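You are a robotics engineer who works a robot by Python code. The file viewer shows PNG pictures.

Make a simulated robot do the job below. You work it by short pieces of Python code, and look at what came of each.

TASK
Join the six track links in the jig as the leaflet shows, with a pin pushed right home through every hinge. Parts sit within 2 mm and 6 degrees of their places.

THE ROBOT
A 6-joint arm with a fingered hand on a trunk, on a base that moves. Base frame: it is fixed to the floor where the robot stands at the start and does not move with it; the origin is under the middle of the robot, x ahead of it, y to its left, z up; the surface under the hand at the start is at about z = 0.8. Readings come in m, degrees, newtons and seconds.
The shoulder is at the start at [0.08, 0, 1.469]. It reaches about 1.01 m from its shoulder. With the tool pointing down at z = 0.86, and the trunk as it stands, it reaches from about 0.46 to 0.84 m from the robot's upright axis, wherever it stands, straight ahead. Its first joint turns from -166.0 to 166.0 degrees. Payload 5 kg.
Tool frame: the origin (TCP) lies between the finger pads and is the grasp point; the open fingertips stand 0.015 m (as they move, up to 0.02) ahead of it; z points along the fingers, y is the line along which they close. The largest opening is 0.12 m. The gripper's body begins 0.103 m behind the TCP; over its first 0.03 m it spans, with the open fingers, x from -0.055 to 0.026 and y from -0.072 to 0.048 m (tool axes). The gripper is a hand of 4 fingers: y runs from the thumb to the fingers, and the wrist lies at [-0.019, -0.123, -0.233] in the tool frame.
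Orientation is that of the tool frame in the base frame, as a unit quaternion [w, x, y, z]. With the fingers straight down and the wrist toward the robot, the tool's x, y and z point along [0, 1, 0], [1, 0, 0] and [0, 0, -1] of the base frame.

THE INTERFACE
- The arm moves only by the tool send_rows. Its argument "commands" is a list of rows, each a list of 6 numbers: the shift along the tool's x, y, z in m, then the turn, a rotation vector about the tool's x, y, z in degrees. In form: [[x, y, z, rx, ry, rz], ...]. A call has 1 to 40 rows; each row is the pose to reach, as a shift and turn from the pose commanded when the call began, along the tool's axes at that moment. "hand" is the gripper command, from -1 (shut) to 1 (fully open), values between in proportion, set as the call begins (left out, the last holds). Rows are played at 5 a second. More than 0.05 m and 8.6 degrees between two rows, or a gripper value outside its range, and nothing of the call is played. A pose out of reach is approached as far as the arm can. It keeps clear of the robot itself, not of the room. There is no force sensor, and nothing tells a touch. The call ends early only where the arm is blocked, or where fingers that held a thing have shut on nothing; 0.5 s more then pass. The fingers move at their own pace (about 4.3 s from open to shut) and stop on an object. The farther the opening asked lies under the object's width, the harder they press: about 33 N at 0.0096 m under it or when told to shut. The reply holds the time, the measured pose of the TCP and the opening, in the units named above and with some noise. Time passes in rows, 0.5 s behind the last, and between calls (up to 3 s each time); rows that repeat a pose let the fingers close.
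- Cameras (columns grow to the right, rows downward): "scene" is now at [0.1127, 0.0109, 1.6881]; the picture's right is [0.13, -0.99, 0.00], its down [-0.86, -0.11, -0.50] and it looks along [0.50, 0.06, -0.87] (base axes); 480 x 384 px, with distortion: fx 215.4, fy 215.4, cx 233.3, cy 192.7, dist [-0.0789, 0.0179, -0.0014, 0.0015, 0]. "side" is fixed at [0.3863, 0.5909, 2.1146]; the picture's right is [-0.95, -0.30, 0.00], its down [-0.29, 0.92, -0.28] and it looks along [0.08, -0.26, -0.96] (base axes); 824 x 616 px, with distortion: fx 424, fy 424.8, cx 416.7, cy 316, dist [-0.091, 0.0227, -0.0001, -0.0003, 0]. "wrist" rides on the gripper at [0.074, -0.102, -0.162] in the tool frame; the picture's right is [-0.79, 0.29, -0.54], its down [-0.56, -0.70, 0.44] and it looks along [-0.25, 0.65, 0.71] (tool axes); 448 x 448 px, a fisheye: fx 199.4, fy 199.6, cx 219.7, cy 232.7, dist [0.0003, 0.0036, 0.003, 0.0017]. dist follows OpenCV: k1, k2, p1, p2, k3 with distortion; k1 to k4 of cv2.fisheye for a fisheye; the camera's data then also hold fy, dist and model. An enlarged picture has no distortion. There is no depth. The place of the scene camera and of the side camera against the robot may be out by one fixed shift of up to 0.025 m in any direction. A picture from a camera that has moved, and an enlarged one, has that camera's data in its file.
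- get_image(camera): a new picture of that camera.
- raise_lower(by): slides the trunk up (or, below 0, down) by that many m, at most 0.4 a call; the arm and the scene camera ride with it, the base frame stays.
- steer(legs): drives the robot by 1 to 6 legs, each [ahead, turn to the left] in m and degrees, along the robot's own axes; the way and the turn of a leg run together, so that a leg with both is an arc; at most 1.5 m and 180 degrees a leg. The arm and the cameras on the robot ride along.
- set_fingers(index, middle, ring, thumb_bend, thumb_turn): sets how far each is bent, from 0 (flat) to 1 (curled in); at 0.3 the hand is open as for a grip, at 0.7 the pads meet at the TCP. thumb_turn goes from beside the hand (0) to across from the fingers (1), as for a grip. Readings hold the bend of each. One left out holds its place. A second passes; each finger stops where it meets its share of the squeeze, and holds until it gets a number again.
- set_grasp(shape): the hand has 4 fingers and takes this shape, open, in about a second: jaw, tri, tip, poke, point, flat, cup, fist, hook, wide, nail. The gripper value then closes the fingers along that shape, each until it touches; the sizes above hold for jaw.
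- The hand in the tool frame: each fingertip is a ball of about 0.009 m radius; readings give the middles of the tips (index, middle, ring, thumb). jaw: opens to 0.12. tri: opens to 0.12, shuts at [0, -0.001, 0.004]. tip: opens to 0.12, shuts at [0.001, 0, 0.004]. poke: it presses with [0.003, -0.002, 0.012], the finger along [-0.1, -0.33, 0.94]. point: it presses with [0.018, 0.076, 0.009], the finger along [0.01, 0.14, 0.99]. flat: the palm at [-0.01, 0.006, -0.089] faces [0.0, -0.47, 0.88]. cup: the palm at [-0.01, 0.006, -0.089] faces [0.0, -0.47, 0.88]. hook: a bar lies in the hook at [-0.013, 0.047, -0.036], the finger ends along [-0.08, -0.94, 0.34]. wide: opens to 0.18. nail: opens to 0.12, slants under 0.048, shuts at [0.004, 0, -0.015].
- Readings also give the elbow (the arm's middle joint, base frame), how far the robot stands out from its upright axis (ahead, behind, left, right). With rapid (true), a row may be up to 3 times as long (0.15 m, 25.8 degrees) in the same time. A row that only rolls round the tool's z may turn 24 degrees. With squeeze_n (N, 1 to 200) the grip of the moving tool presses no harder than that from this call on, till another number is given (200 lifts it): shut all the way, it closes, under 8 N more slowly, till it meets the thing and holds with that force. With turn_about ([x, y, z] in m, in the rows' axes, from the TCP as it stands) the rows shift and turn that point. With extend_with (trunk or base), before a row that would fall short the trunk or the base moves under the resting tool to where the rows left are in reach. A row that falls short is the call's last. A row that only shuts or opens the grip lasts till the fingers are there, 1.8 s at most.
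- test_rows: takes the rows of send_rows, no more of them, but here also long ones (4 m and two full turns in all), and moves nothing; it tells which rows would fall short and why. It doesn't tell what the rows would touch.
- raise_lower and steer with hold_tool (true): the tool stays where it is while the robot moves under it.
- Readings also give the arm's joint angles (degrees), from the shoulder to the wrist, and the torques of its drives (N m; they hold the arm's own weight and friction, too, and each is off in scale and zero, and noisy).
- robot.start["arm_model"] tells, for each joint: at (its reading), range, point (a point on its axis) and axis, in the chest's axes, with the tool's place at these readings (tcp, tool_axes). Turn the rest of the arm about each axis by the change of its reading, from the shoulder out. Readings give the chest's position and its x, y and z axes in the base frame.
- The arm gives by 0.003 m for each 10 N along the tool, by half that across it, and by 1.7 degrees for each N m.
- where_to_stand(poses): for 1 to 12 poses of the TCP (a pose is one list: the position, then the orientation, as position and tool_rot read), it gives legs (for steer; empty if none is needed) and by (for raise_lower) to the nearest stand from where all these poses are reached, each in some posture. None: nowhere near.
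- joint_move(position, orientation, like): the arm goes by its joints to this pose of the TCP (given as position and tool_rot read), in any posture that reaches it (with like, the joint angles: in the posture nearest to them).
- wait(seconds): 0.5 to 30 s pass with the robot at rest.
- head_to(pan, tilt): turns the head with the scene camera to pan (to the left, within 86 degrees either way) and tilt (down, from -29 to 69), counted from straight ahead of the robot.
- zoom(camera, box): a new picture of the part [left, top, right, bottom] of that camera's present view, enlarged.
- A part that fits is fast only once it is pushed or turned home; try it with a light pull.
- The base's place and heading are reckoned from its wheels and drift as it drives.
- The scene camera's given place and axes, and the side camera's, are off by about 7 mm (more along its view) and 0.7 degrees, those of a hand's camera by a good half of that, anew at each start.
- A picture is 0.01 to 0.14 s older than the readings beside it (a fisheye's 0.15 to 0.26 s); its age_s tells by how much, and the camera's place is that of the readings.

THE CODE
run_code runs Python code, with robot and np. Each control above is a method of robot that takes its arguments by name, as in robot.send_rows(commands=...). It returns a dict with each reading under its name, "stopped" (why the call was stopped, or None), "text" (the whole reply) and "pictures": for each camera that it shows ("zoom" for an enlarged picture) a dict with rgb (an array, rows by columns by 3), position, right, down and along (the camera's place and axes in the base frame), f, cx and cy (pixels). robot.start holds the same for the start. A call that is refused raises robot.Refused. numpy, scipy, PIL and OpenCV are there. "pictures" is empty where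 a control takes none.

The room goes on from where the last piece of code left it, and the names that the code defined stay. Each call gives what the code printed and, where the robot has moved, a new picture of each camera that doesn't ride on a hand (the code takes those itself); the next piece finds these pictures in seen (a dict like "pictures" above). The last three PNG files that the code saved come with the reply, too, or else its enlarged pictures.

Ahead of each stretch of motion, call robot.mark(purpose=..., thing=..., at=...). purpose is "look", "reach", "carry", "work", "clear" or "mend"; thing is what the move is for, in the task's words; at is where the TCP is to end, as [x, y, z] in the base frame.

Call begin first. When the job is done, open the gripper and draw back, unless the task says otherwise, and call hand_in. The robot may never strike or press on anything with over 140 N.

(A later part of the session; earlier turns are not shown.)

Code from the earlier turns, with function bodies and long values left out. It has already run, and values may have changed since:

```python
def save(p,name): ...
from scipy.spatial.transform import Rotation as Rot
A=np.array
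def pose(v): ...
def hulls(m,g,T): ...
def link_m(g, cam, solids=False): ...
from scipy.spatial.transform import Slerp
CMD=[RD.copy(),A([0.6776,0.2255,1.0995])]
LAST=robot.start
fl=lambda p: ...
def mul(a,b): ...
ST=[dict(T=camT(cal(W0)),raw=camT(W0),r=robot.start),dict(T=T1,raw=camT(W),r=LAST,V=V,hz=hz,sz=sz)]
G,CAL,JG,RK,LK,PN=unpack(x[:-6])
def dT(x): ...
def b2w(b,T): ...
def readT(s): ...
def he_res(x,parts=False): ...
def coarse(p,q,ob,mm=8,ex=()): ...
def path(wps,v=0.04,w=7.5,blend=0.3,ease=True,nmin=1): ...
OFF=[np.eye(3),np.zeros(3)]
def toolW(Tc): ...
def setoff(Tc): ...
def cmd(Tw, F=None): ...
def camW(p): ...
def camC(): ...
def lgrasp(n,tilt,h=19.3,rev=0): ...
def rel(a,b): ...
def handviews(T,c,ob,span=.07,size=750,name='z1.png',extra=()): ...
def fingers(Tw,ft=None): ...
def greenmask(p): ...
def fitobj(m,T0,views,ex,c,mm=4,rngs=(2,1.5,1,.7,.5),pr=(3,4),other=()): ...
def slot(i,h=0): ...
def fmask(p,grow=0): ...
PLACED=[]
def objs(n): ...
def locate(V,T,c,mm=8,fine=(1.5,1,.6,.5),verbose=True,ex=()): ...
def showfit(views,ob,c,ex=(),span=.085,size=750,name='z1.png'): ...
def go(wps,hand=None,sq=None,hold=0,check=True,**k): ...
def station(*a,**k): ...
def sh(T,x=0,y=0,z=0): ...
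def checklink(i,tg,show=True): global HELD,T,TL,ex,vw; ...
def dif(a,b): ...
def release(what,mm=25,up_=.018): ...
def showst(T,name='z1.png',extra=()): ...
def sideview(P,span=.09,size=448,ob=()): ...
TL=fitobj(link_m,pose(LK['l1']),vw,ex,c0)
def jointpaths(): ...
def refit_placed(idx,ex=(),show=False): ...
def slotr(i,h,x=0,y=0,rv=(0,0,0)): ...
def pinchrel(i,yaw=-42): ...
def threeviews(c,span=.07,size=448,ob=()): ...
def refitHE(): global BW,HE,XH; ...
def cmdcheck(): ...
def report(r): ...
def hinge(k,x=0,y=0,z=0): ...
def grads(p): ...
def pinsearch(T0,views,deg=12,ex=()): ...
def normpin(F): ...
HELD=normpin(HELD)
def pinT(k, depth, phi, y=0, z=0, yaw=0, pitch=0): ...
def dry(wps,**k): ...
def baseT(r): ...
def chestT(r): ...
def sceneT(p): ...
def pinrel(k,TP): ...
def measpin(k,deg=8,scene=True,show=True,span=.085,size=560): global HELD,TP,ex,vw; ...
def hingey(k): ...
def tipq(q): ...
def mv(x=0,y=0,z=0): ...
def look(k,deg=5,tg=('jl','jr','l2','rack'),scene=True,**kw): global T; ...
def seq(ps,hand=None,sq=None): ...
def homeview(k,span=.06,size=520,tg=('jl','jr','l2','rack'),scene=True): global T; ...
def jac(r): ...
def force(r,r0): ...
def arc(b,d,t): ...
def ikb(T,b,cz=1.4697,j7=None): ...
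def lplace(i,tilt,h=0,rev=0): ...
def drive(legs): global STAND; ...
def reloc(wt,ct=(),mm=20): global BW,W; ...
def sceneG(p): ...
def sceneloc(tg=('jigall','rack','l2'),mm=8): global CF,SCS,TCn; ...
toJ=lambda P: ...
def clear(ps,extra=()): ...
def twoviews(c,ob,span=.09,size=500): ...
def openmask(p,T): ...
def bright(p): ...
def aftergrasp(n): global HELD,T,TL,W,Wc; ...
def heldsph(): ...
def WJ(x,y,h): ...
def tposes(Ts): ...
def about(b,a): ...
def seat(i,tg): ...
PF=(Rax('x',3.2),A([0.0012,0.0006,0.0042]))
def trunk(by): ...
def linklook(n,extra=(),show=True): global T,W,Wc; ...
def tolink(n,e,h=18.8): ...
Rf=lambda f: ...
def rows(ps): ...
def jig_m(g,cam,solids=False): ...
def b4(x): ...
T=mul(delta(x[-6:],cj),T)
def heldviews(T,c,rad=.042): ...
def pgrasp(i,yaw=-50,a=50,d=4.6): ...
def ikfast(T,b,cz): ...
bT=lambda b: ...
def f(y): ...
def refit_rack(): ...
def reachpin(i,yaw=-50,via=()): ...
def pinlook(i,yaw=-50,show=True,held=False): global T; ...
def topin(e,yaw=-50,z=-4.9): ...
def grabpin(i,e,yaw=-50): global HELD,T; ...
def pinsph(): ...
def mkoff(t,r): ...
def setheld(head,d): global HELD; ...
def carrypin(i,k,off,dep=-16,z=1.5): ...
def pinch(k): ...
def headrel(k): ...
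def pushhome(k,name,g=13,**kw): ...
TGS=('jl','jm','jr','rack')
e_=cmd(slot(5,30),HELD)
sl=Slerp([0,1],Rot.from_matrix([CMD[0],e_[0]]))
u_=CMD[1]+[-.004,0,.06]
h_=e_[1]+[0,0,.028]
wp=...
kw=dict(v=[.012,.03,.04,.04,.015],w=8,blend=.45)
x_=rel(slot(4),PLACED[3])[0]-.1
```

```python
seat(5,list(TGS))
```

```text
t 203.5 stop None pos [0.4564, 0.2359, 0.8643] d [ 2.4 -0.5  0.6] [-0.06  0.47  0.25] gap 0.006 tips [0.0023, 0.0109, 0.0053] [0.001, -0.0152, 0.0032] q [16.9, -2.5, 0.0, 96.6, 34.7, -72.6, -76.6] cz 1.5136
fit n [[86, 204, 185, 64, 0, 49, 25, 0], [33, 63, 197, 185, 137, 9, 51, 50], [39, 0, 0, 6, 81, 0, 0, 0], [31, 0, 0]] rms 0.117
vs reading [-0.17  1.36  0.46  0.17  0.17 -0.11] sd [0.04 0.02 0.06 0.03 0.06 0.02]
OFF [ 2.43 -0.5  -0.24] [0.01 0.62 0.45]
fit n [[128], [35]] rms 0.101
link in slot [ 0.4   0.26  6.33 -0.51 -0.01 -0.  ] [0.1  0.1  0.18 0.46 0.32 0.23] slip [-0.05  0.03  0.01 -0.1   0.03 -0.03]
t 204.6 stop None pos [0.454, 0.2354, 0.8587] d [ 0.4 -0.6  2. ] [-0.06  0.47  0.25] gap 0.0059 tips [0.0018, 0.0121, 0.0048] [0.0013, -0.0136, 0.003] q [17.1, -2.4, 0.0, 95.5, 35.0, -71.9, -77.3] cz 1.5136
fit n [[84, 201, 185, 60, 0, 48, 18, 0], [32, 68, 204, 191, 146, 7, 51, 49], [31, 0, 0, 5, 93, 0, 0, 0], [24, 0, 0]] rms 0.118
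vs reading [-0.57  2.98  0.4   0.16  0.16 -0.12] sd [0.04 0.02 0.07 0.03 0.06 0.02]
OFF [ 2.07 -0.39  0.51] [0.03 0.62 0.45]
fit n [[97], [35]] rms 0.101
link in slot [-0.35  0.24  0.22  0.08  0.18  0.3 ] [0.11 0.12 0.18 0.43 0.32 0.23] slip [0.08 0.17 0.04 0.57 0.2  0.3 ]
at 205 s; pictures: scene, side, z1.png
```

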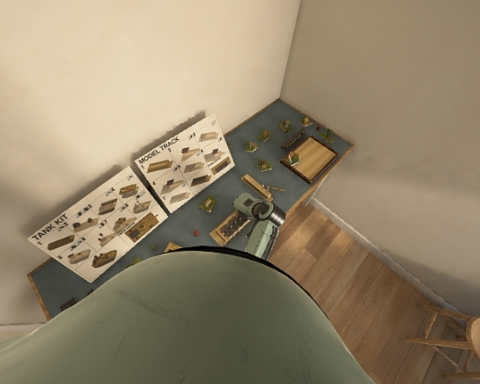

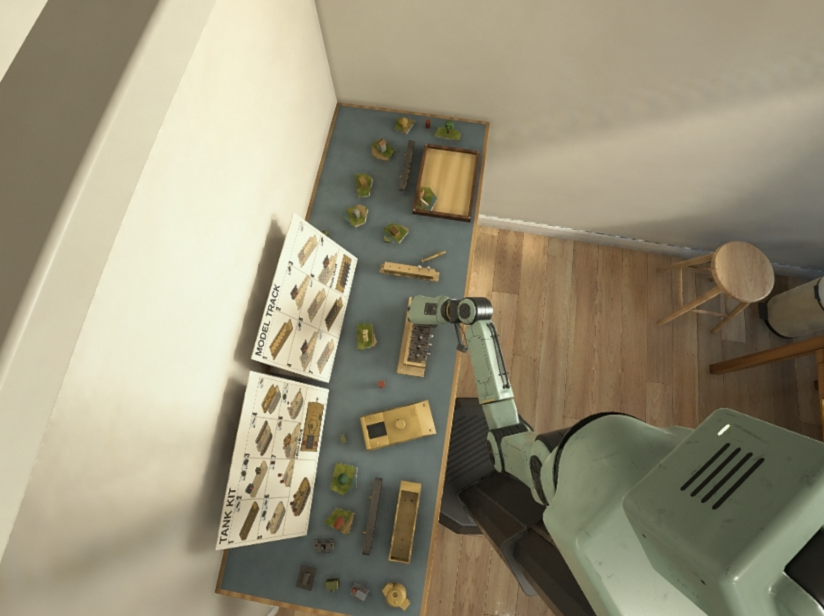

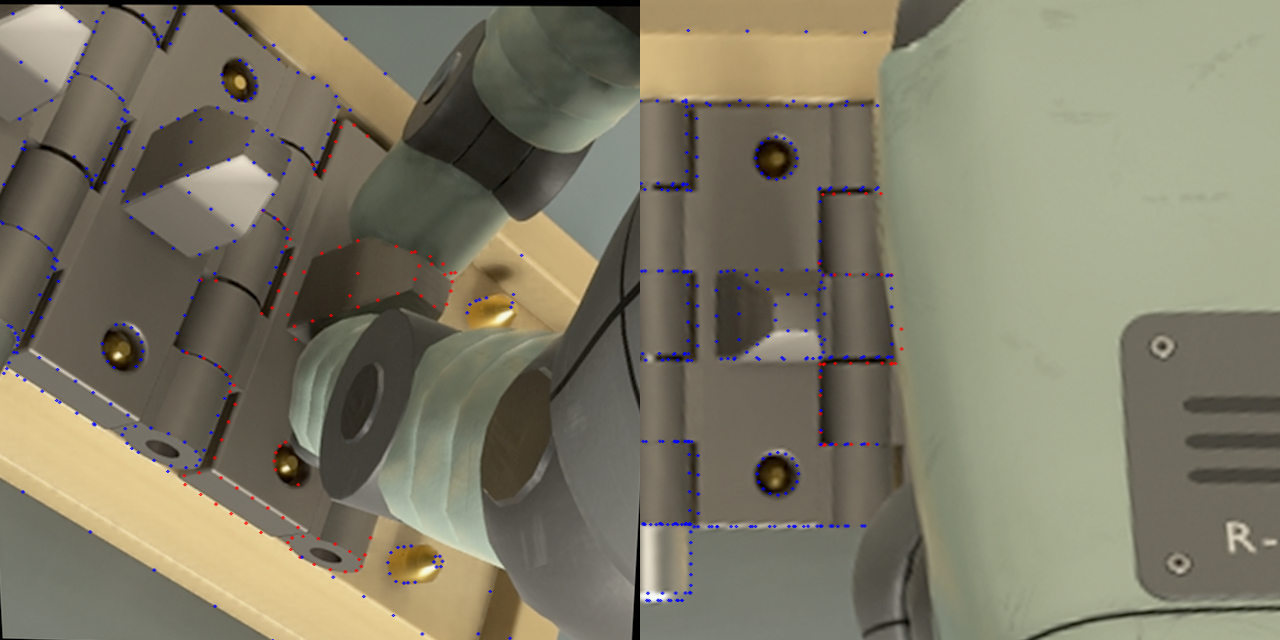

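```python
PLACED.append(slot(5))
release('fifth track link',mm=23,up_=.02)
OFF[:]=mkoff([2,0,-2],[0,.4,.2])
for tl in (-15,-10,-5,0,5):
    g_=lgrasp('l6',tl,18.7); p_=lplace(6,tl); print('tilt',tl)
    dry([(g_[0],g_[1]+[0,0,.09]),g_]); clear([g_]); dry([p_]); clear([p_])
save(sideview(pose(LK['l6'])[1],.30,700,objs('l6')),'z1.png')
```

```text
t 207.1 stop None pos [0.4543, 0.2349, 0.8771] d [ 0.7 -1.1  0.4] [-0.06  0.47  0.25] gap 0.0222 tips [0.0007, 0.0215, 0.0048] [0.0001, -0.0228, 0.0041] q [17.1, -2.6, 0.0, 98.9, 34.4, -74.5, -75.4] cz 1.5136
tilt -15
n 23 min [-88. -23.  83.  -9. -74. -75.] max [ 17.   2. 119.  35. -42.  36.] end [-88.   2.  83.  -9. -42.  36.] err 0.0
{'table': (9, 2), 'well': (17, 13)}
n 6 min [ 19.  -1.  71.  36. -89. -75.] max [ 24.  15.  97.  43. -76. -72.] end [ 24.  15.  71.  43. -89. -72.] err 0.0
{'horn5': (13, 0), 'jig': (1, 2)}
tilt -10
n 23 min [-91. -23.  82. -16. -74. -75.] max [ 17.   3. 119.  35. -46.  39.] end [-91.   3.  82. -16. -46.  39.] err 0.0
{'table': (9, 2), 'well': (19, 13)}
n 5 min [ 19.  -1.  76.  36. -87. -75.] max [ 23.  12.  97.  42. -77. -73.] end [ 23.  12.  76.  42. -87. -73.] err 0.0
{'horn5': (12, 0), 'jig': (1, 2)}
tilt -5
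n 23 min [-93. -24.  81. -21. -74. -75.] max [ 17.   4. 120.  35. -50.  41.] end [-93.   4.  81. -21. -50.  41.] err 0.0
{'table': (9, 2), 'well': (21, 13)}
n 5 min [ 19.  -1.  81.  36. -84. -76.] max [ 22.   9.  97.  40. -76. -75.] end [ 22.   9.  81.  40. -84. -75.] err 0.0
{'horn5': (12, 0), 'jig': (2, 2)}
tilt 0
n 23 min [-96. -24.  80. -26. -74. -75.] max [ 17.   6. 120.  35. -53.  43.] end [-96.   6.  80. -26. -53.  43.] err 0.0
{'table': (9, 2), 'well': (24, 13)}
n 4 min [ 19.  -1.  85.  36. -81. -76.] max [ 22.   6.  97.  39. -76. -76.] end [ 22.   6.  85.  39. -81. -76.] err 0.0
{'horn5': (12, 0), 'jig': (2, 2)}
tilt 5
n 23 min [-98. -25.  78. -31. -74. -75.] max [ 17.   8. 120.  35. -55.  44.] end [-98.   8.  78. -31. -57.  44.] err 0.0
{'table': (9, 2), 'well': (28, 13), 'deck': (35, 3)}
n 3 min [ 19.  -1.  89.  36. -77. -78.] max [ 21.   4.  96.  38. -75. -77.] end [ 21.   4.  89.  38. -77. -78.] err 0.0
{'horn5': (11, 0), 'jig': (2, 2)}
at 207 s; pictures: scene, side, z1.png
```

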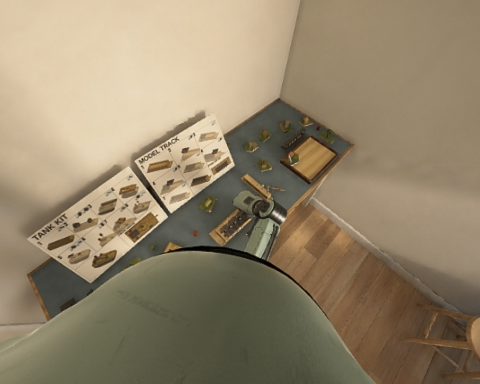

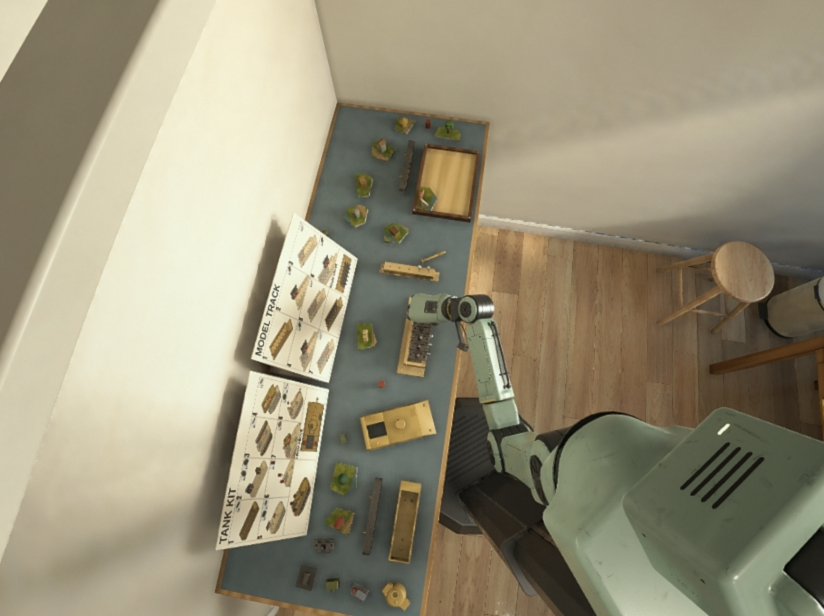

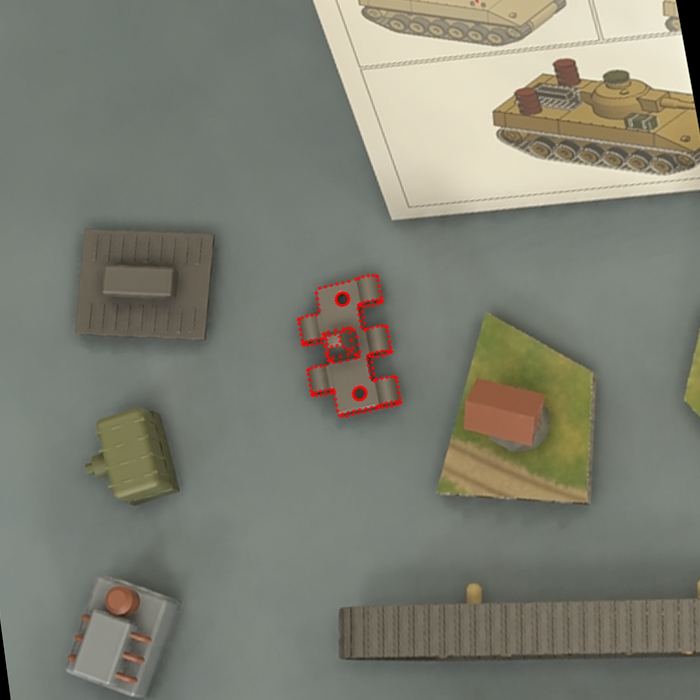

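```python
g_=lgrasp('l6',0,18.7); sl=Slerp([0,1],Rot.from_matrix([CMD[0],g_[0]]))
top=g_[1]+[0,-.004,.085]; u_=CMD[1]+[0,.004,.04]
wp=[(CMD[0],u_),(sl(.5).as_matrix(),A([.54,.59,.955])),(g_[0],top+[0,-.03,.025]),(g_[0],g_[1]+[0,0,.065]),(g_[0],g_[1]+[0,0,.015])]; kw=dict(v=[.03,.047,.047,.04,.02],w=8,blend=.45)
dry(wp,**kw); clear(path(wp,**kw)[1:]); print(robot.test_rows(commands=rows(path(wp,**kw)))['text'])
```

```text
n 23 min [-96. -17.  83. -26. -79. -75.] max [ 18.   6. 124.  35. -56.  42.] end [-96.   6.  83. -26. -56.  42.] err 0.0
{'table': (24, 2), 'well': (30, 13), 'horn5': (35, 0)}
every row is in reach
fingertips at the last pose, as now bent (base frame): [[0.527, 0.953, 0.836], [0.504, 0.931, 0.896], [0.508, 0.91, 0.905], [0.487, 0.937, 0.835]]
at 207 s; pictures: scene, side
```

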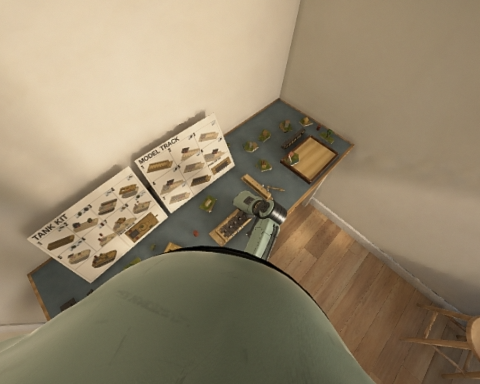

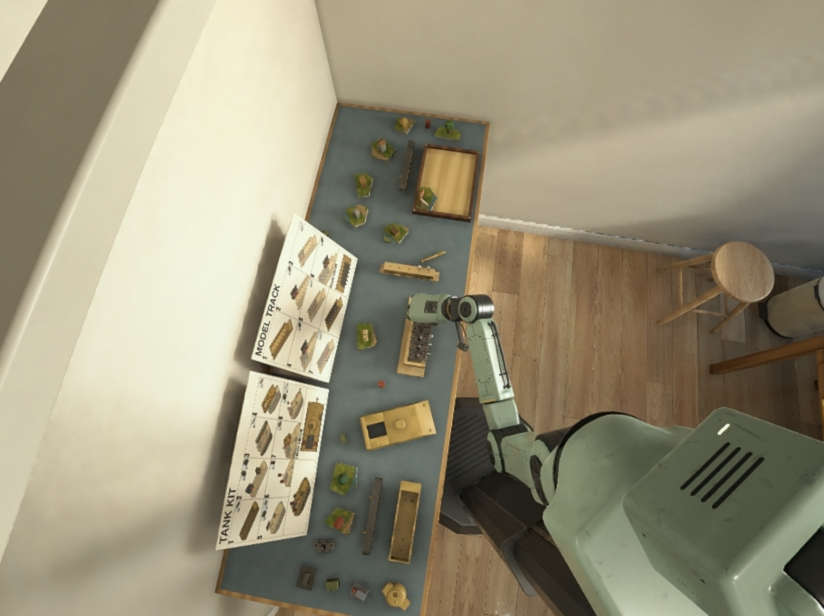

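```python
wp[-1]=(g_[0],g_[1]+[0,0,.02])
robot.mark(purpose='reach',thing='sixth track link',at=fl(g_[1]))
go(wp,hold=2,**kw)
e=linklook('l6')
save(sideview(slot(3.5,5)[1],.2,900,objs('jig')),'z2.png')
```

```text
t 212.0 stop None pos [0.5089, 0.9468, 0.8456] d [0.3 1.5 0.3] [-0.2   0.41 -0.04] gap 0.0221 tips [0.0007, 0.0215, 0.0048] [0.0001, -0.0228, 0.0041] q [-95.3, 6.0, 0.0, 83.3, -25.0, -56.6, 40.8] cz 1.5136
fit n [[180]] rms 0.085
OFF [-0.27 -0.44 -0.22] [0.01 0.29 0.16]
pinch in link [-2.25  0.42 40.3 ] [0.22 0.1  0.38 0.25 0.2  0.12]
at 212 s; pictures: scene, side, z1.png, z2.png
```

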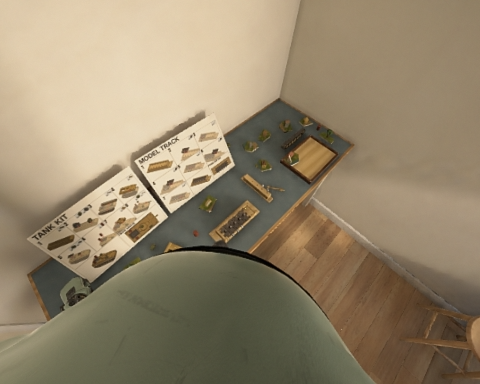

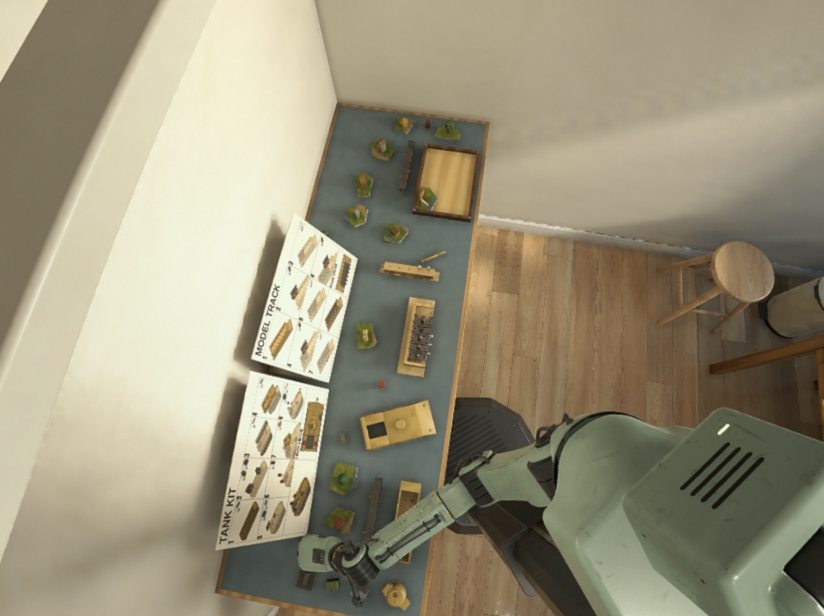

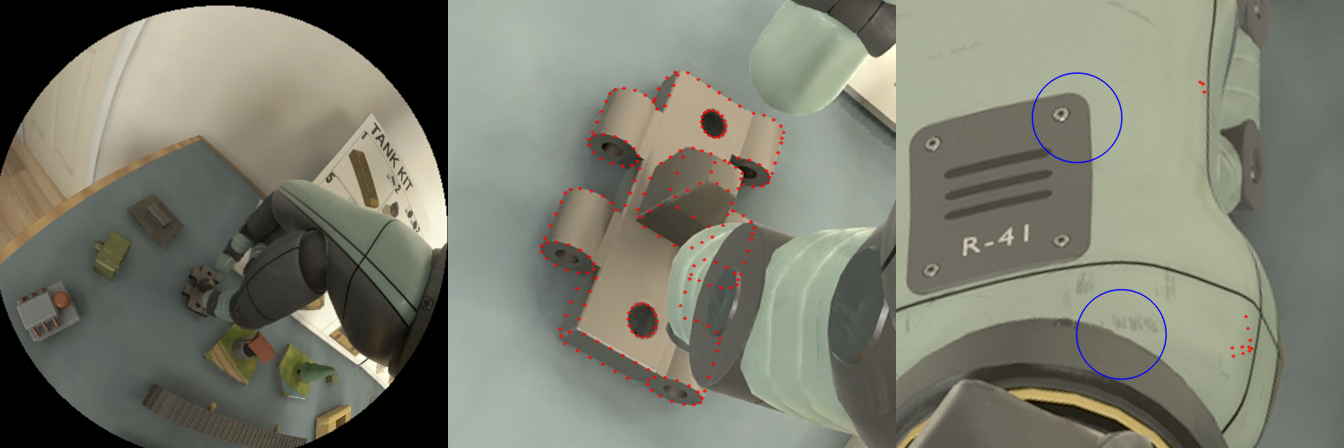

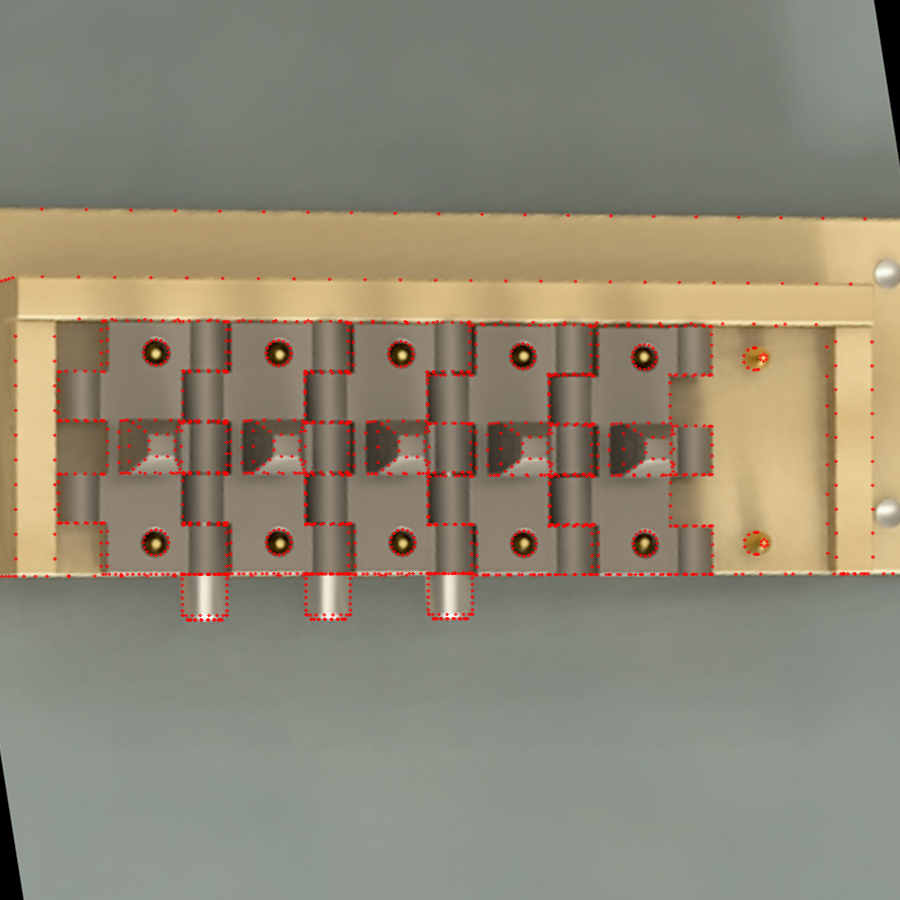

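```python
refit_placed([0,1,2,3,4])
t_=tolink('l6',e,19.3)
go([tolink('l6',e,30),t_],v=[.008,.005],hold=2)
e=linklook('l6')
```

```text
fit n [[220, 247, 234, 238, 230, 231]] rms 0.129
placed [ 0.4   0.05 -0.56  0.44  0.24 -0.04  0.43  0.24  0.25  0.03  0.25  0.15
 -0.26  0.01  0.01 -0.15 -0.04]
t 213.8 stop None pos [0.5092, 0.9455, 0.8242] d [-1.7 -0.2 -0.1] [-0.2   0.41 -0.04] gap 0.0241 tips [0.0007, 0.0215, 0.0048] [-0.0003, -0.0219, 0.0029] q [-95.2, 6.6, 0.0, 79.1, -25.9, -53.4, 42.5] cz 1.5136
fit n [[140]] rms 0.091
OFF [-1.63 -0.6   0.86] [0.08 0.32 0.21]
pinch in link [-1.33  0.29 20.52] [0.33 0.1  0.48 0.25 0.24 0.15]
at 214 s; pictures: scene, side, z1.png
```

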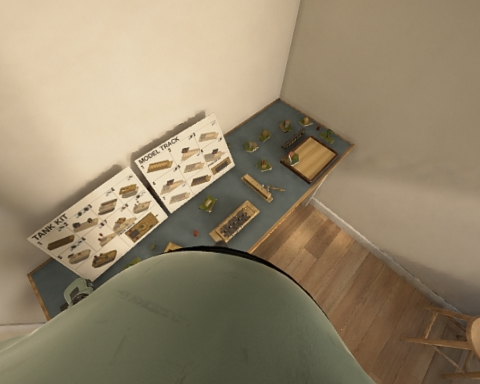

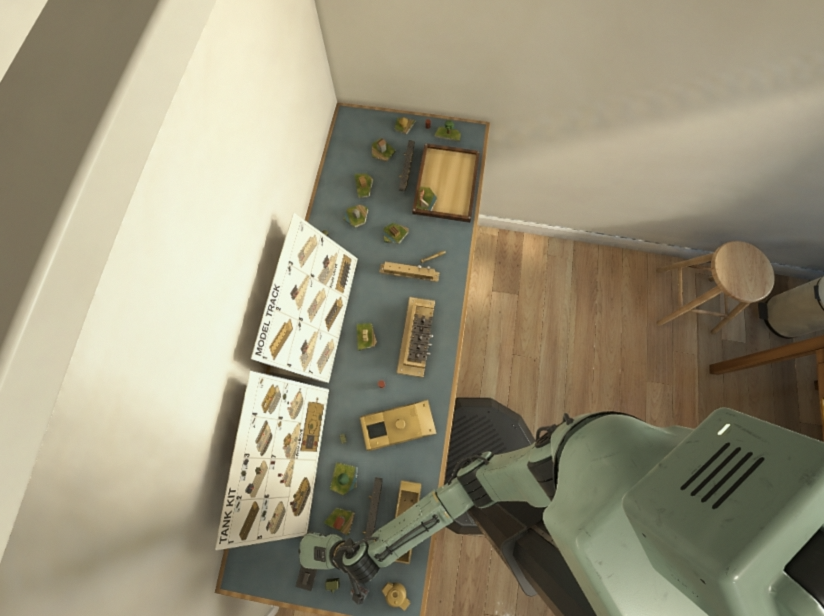

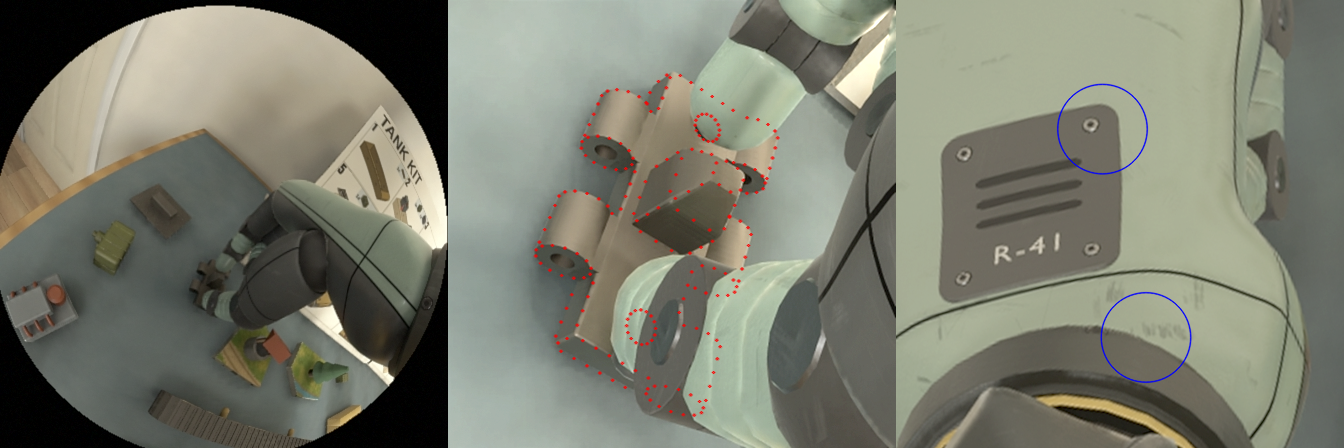

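```python
go([tolink('l6',e)],hand=-1,sq=8,hold=4,ease=False)
aftergrasp('l6')
print('pinch in link',rel(TL,mul(toolW(T),PF))[:3])
OFF[:]=mkoff([2.4,-.6,-.3],[.05,.62,.42])
e_=cmd(slot(6,30),HELD); sl=Slerp([0,1],Rot.from_matrix([CMD[0],e_[0]]))
wp=[(CMD[0],CMD[1]+[0,0,.018]),(CMD[0],CMD[1]+[0,0,.085]),(CMD[0],CMD[1]+[0,-.04,.125]),(sl(.5).as_matrix(),A([.54,.59,.96])),(e_[0],e_[1]+[.003,.012,.045]),e_]; kw=dict(v=[.012,.03,.036,.042,.042,.018],w=8,blend=.45)
E=dry(wp,**kw); clear(path(wp,**kw)[3:-3],heldsph())
```

```text
t 215.2 stop None pos [0.5122, 0.9458, 0.8247] d [-0.  -0.1  2.1] [-0.04  0.45 -0.13] gap 0.0088 tips [0.0022, 0.013, 0.0055] [0.0004, -0.0143, 0.0024] q [-94.9, 6.8, 0.0, 78.8, -25.8, -53.1, 42.3] cz 1.5136
fit n [[127]] rms 0.102
moved [ 1.4   0.14 -0.44 -0.28  0.08  0.16] [0.23 0.11 0.36 0.34 0.36 0.18]
pinch in link [-1.44 -0.23 19.25]
n 27 min [-95. -16.  80. -26. -89. -73.] max [ 22.   6. 124.  39. -54.  43.] end [ 22.   6.  90.  39. -84. -73.] err 0.0
{'horn5': (27, 22)}
at 215 s; pictures: scene, side, z1.png
```

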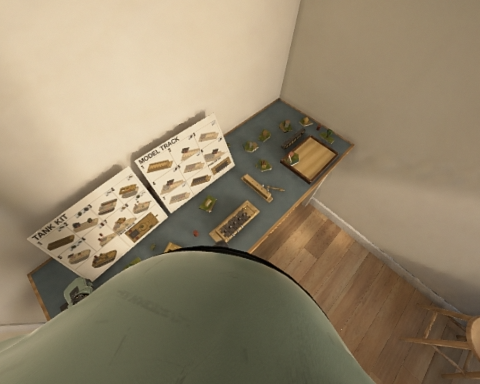

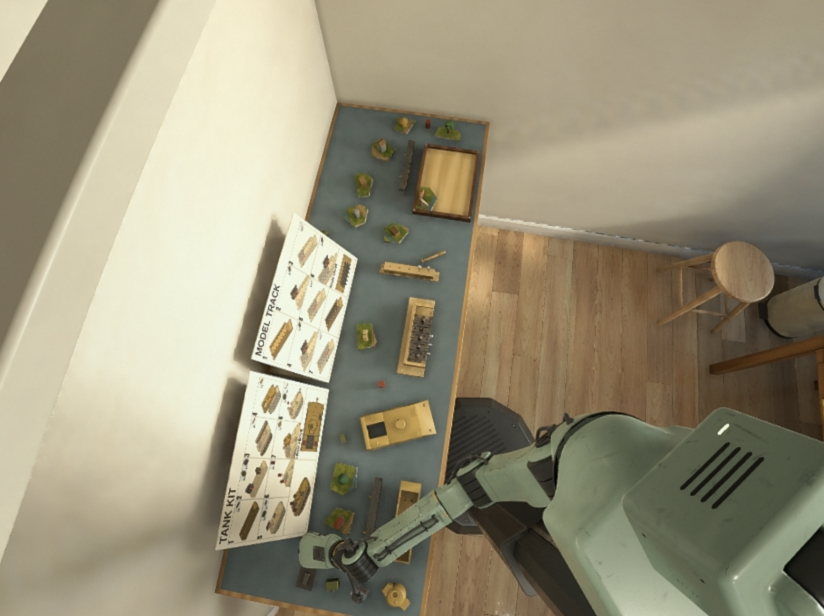

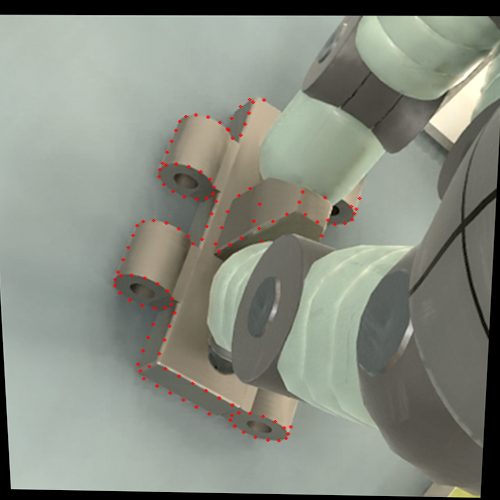

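```python
robot.mark(purpose='carry',thing='sixth track link to the jig',at=fl(cmd(slot(6),HELD)[1]))
go(wp,hold=2,**kw)
checklink(6,list(TGS))
```

```text
t 221.1 stop None pos [0.4579, 0.2067, 0.8875] d [ 1.4 -1.3  0.8] [-0.34  0.33  0.3 ] gap 0.0059 tips [0.0028, 0.012, 0.0052] [0.0013, -0.0148, 0.0039] q [21.1, 6.4, 0.0, 89.7, 38.8, -83.8, -73.1] cz 1.5136
fit n [[82, 181, 177, 79, 0, 0, 48, 48, 5], [33, 61, 189, 191, 176, 48, 2, 50, 49], [57, 0, 0, 3, 104, 201, 0, 0, 0], [24, 0, 0]] rms 0.112
vs reading [-0.35  2.4   0.74  0.14  0.1  -0.03] sd [0.04 0.02 0.07 0.03 0.06 0.02]
OFF [ 2.73 -0.56 -1.49] [-0.25  0.46  0.31]
fit n [[141], [113]] rms 0.103
link in slot [-0.02  0.99 27.88  0.1  -3.06 -0.78] [0.1  0.09 0.14 0.27 0.24 0.13] slip [-0.41  1.13 -0.76  0.43 -2.95 -0.68]
at 221 s; pictures: scene, side, z1.png
```

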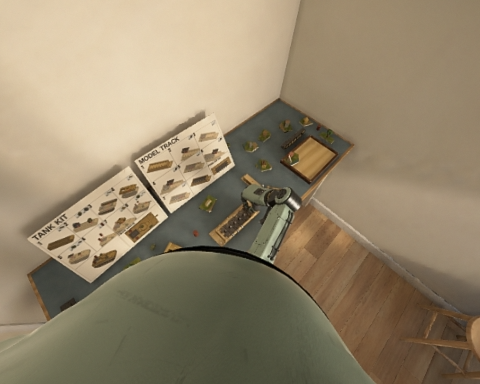

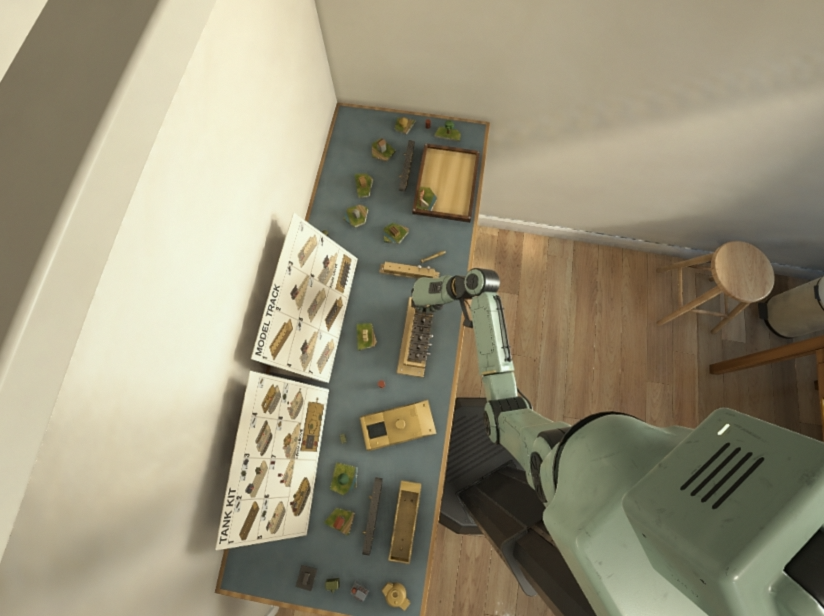

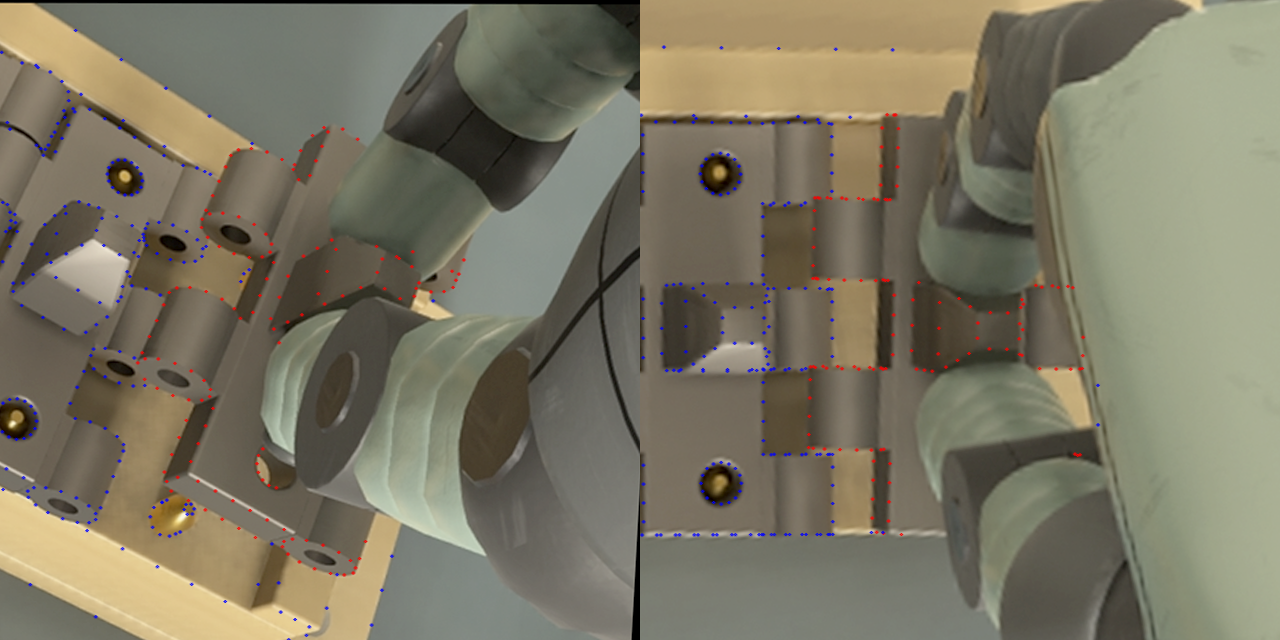

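```python
x_=rel(slot(5),PLACED[4])[0]-.1; print(x_)
go([cmd(slotr(6,21,x_,-.1),HELD),cmd(slotr(6,13.5,x_,-.1),HELD)],v=.005,w=2,hold=2)
checklink(6,list(TGS))
```

```text
-0.36
t 222.8 stop None pos [0.4585, 0.206, 0.8721] d [ 0.8 -1.1  0. ] [-0.14  0.23 -0.08] gap 0.0059 tips [0.0028, 0.012, 0.0052] [0.0013, -0.0148, 0.0039] q [19.6, 7.3, 0.0, 87.3, 35.9, -83.1, -72.8] cz 1.5136
fit n [[82, 181, 177, 86, 1, 0, 49, 51, 1], [33, 53, 181, 197, 180, 53, 0, 48, 45], [31, 0, 0, 0, 76, 178, 0, 0, 0], [15, 0, 0]] rms 0.109
vs reading [-1.59  3.6   0.55  0.01  0.21 -0.07] sd [0.04 0.02 0.08 0.03 0.06 0.02]
OFF [ 1.95 -0.47 -0.95] [0.01 0.45 0.07]
fit n [[139], [122]] rms 0.099
link in slot [-0.93 -0.24 13.61  0.2  -0.16  0.69] [0.06 0.06 0.15 0.25 0.25 0.12] slip [ 0.14 -0.49 -0.26 -0.06 -0.1   0.93]
at 223 s; pictures: scene, side, z1.png
```

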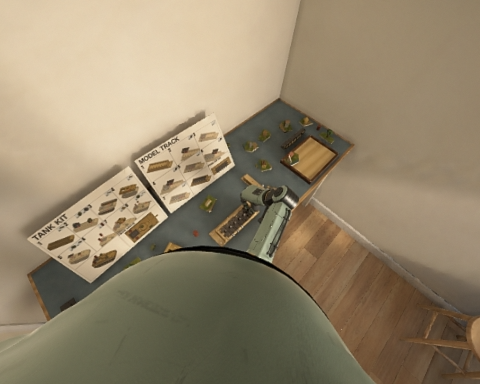

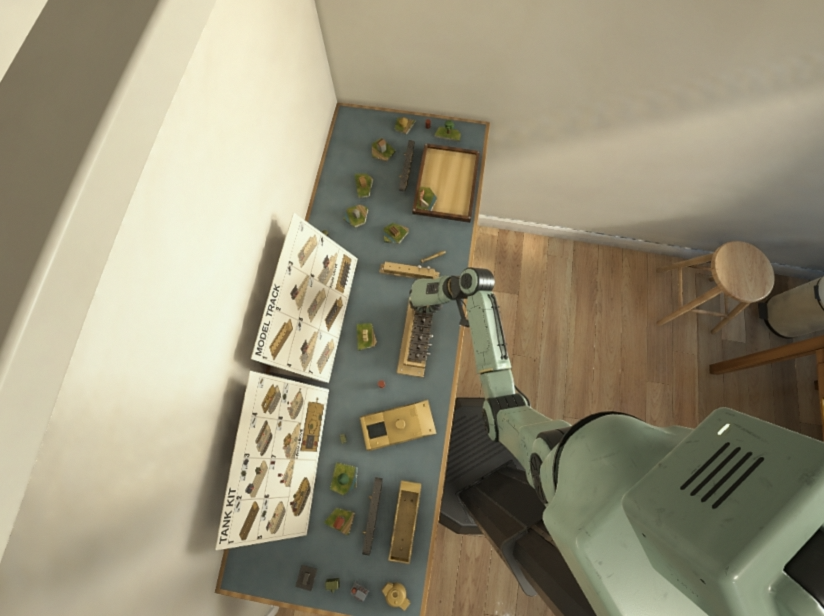

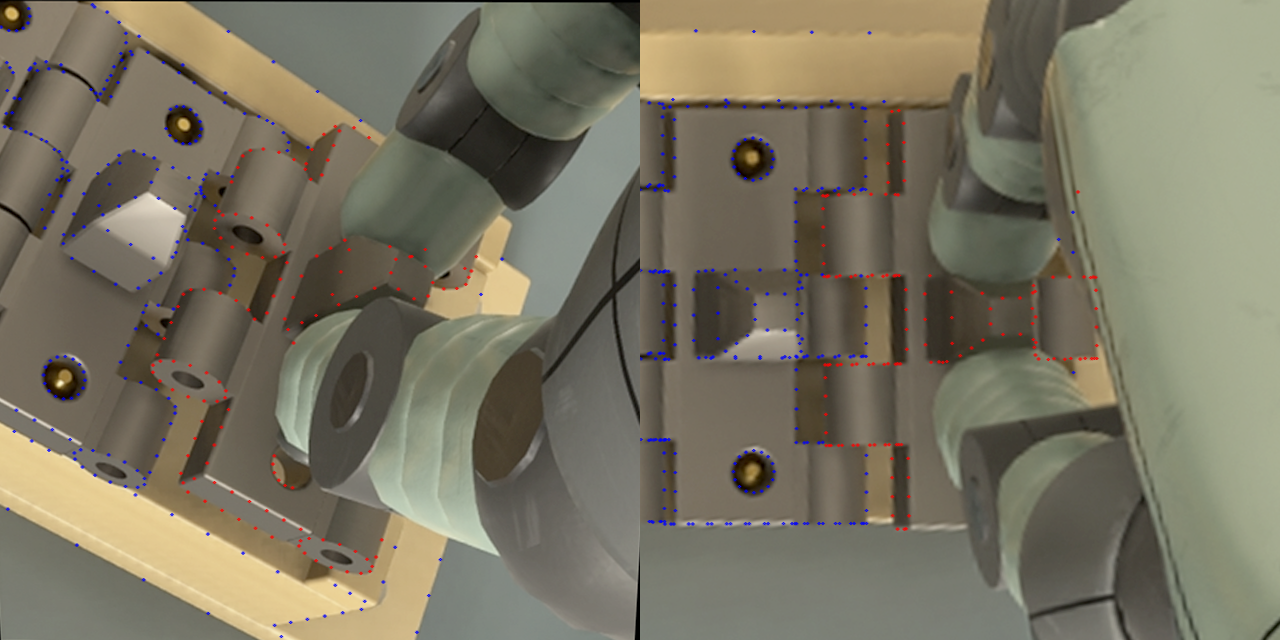

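```python
seat(6,list(TGS))
```

```text
t 224.3 stop None pos [0.4589, 0.206, 0.8674] d [ 0.7 -1.4  2.6] [-0.14  0.23 -0.08] gap 0.0059 tips [0.0028, 0.012, 0.0052] [0.0013, -0.0148, 0.0039] q [19.5, 7.4, 0.0, 86.2, 35.9, -82.2, -73.2] cz 1.5136
fit n [[80, 175, 184, 89, 1, 0, 50, 48, 4], [32, 49, 182, 196, 182, 43, 0, 50, 48], [33, 0, 0, 1, 85, 180, 0, 0, 0], [25, 0, 0]] rms 0.114
vs reading [-0.46  1.98  0.2   0.06  0.06 -0.01] sd [0.04 0.02 0.07 0.03 0.07 0.02]
OFF [ 2.63 -0.64  0.92] [-0.08  0.43  0.02]
fit n [[141], [127]] rms 0.103
link in slot [ 0.25 -0.47  8.36 -0.16 -0.27  0.73] [0.05 0.06 0.14 0.26 0.25 0.13] slip [-0.02 -0.03  0.16 -0.27 -0.11  0.1 ]
at 224 s; pictures: scene, side, z1.png
```

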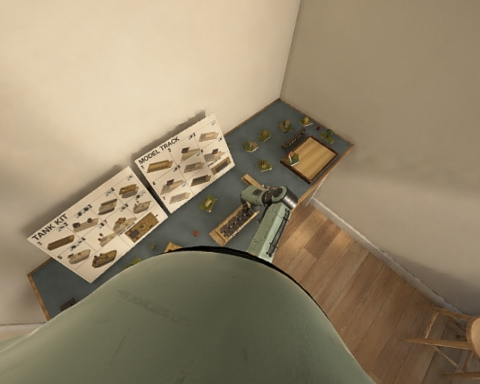

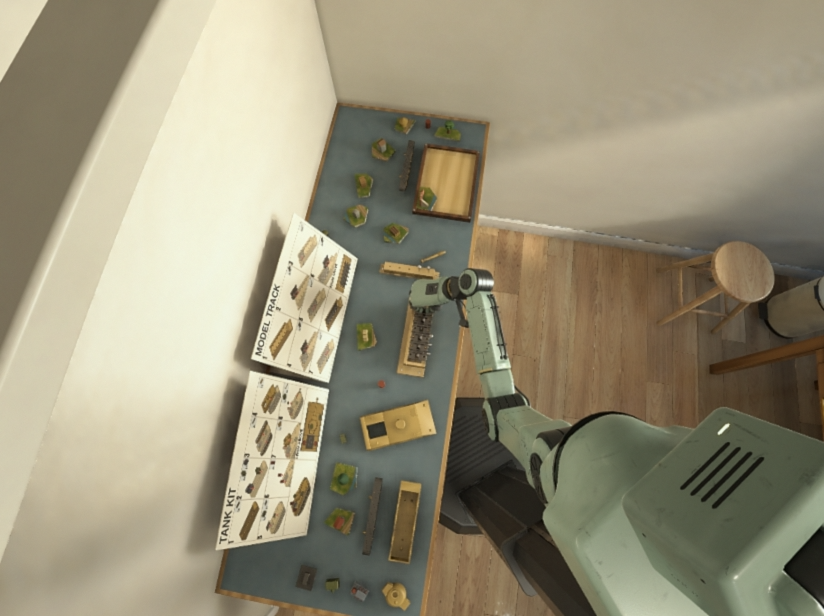

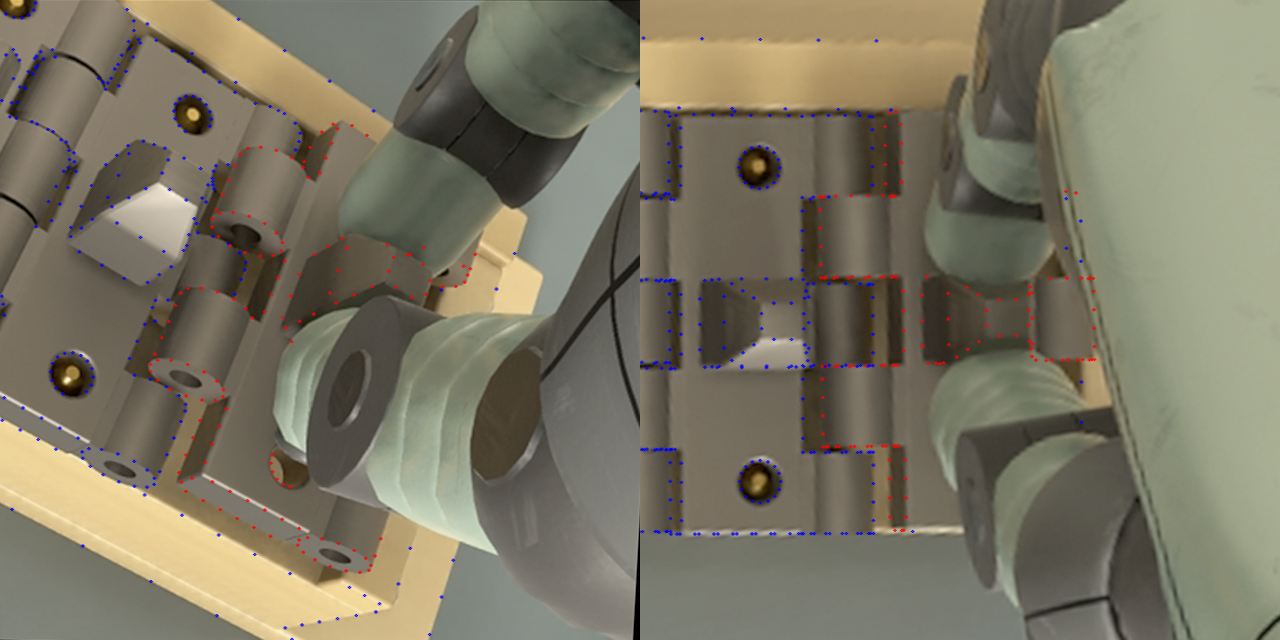

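```python
for s in ST[-7:]: print(s['r']['joint torques'], s['cmd'][1].round(4))
print({k:(round(v,2) if np.isscalar(v) else v) for k,v in G.items()})
```

```text
[-0.34, 10.69, -0.04, 9.86, 1.36, 0.81, 0.02] [0.4529 0.2365 0.8865]
[-0.45, 10.83, 0.01, 9.64, 1.32, 0.72, 0.11] [0.4528 0.2361 0.8708]
[-0.26, 11.22, 0.08, 9.1, 1.43, 0.64, 0.02] [0.454  0.2364 0.8637]
[-0.4, 9.77, -0.3, 8.79, 0.62, 0.55, 0.02] [0.4536 0.236  0.8567]
[-0.81, 13.65, -0.09, 9.39, 1.45, 0.52, 0.06] [0.4565 0.208  0.8867]
[-0.27, 14.32, -0.31, 9.24, 1.43, 0.44, 0.08] [0.4577 0.2071 0.8721]
[-0.63, 14.19, 0.03, 9.25, 1.41, 0.41, 0.02] [0.4582 0.2074 0.8648]
{'L': np.float64(55.55), 'b': 17.5, 'h': np.float64(7.62), 'rk': np.float64(4.99), 'p': np.float64(27.34), 'k': np.float64(10.83), 'hu': np.float64(11.46), 'hv': np.float64(11.52), 'h1': np.float64(19.86), 'h2': np.float64(27.75), 'tu': np.float64(4.74), 'tv': np.float64(5.73), 'hs': np.float64(41.67), 'hr': np.float64(2.81), 'jf': np.float64(33.67), 'jw': np.float64(40.21), 'jp': np.float64(7.27), 'jx0': np.float64(-27.78), 'jx1': np.float64(28.36), 'jx2': np.float64(37.55), 'jx3': np.float64(54.51), 'jy1': np.float64(89.17), 'jy2': np.float64(97.8), 'jy3': np.float64(124.03), 'pr': np.float64(2.48), 'ph': np.float64(3.5), 'ph2': np.float64(7.45), 'R': np.float64(4.9), 'H': np.float64(10.0), 'r': np.float64(2.0), 'S': 55.2, 'ho': np.float64(-2.49), 'b1': np.float64(8.35), 'b2': np.float64(8.4), 'zk': np.float64(4.98), 'k2': np.float64(10.7), 'c': np.float64(11.21), 'vo': 0, 'jw2': np.float64(42.19), 'pp': np.float64(27.79), 'Rc': 3.8, 'ch': 1.0, 'rx': np.float64(81.45), 'ry': np.float64(12.97), 'rz': np.float64(33.83), 'rh': np.float64(2.41), 'rp': np.float64(31.77), 'rx2': np.float64(97.29), 'ry2': np.float64(15.9), 'rz2': np.float64(5.44),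 'tl': 3.1, 'tr': 0.55, 'pt': np.float64(0.81)}
at 224 s; pictures: none, as the robot has not moved
```

```python
go([mv(-.5,.4,-1.5),mv(-.5,.4,-8.4)],v=.003,hold=2)
checklink(6,list(TGS)); print(LAST['joint torques'])
```

```text
t 226.0 stop None pos [0.4602, 0.2065, 0.8578] d [ 2.5 -1.2  1.4] [-0.14  0.23 -0.08] gap 0.0059 tips [0.0028, 0.012, 0.0052] [0.0013, -0.0148, 0.0039] q [19.5, 7.4, 0.0, 84.8, 36.0, -81.1, -74.1] cz 1.5136
fit n [[78, 175, 178, 85, 1, 0, 48, 46, 0], [31, 54, 179, 196, 177, 41, 0, 52, 48], [26, 0, 0, 0, 80, 189, 0, 0, 0], [9, 0, 0]] rms 0.115
vs reading [ 0.12  3.63  0.9  -0.03  0.11 -0.06] sd [0.04 0.02 0.09 0.04 0.07 0.02]
OFF [ 2.46 -0.45  0.66] [-0.    0.38  0.07]
fit n [[98], [101]] rms 0.113
link in slot [-0.44  0.15  0.24 -0.32  0.03  0.53] [0.07 0.08 0.17 0.31 0.26 0.15] slip [-0.09 -0.    0.48 -0.23  0.36 -0.25]
[-0.65, 13.33, 0.05, 8.64, 1.08, 0.35, 0.04]
at 226 s; pictures: scene, side, z1.png
```

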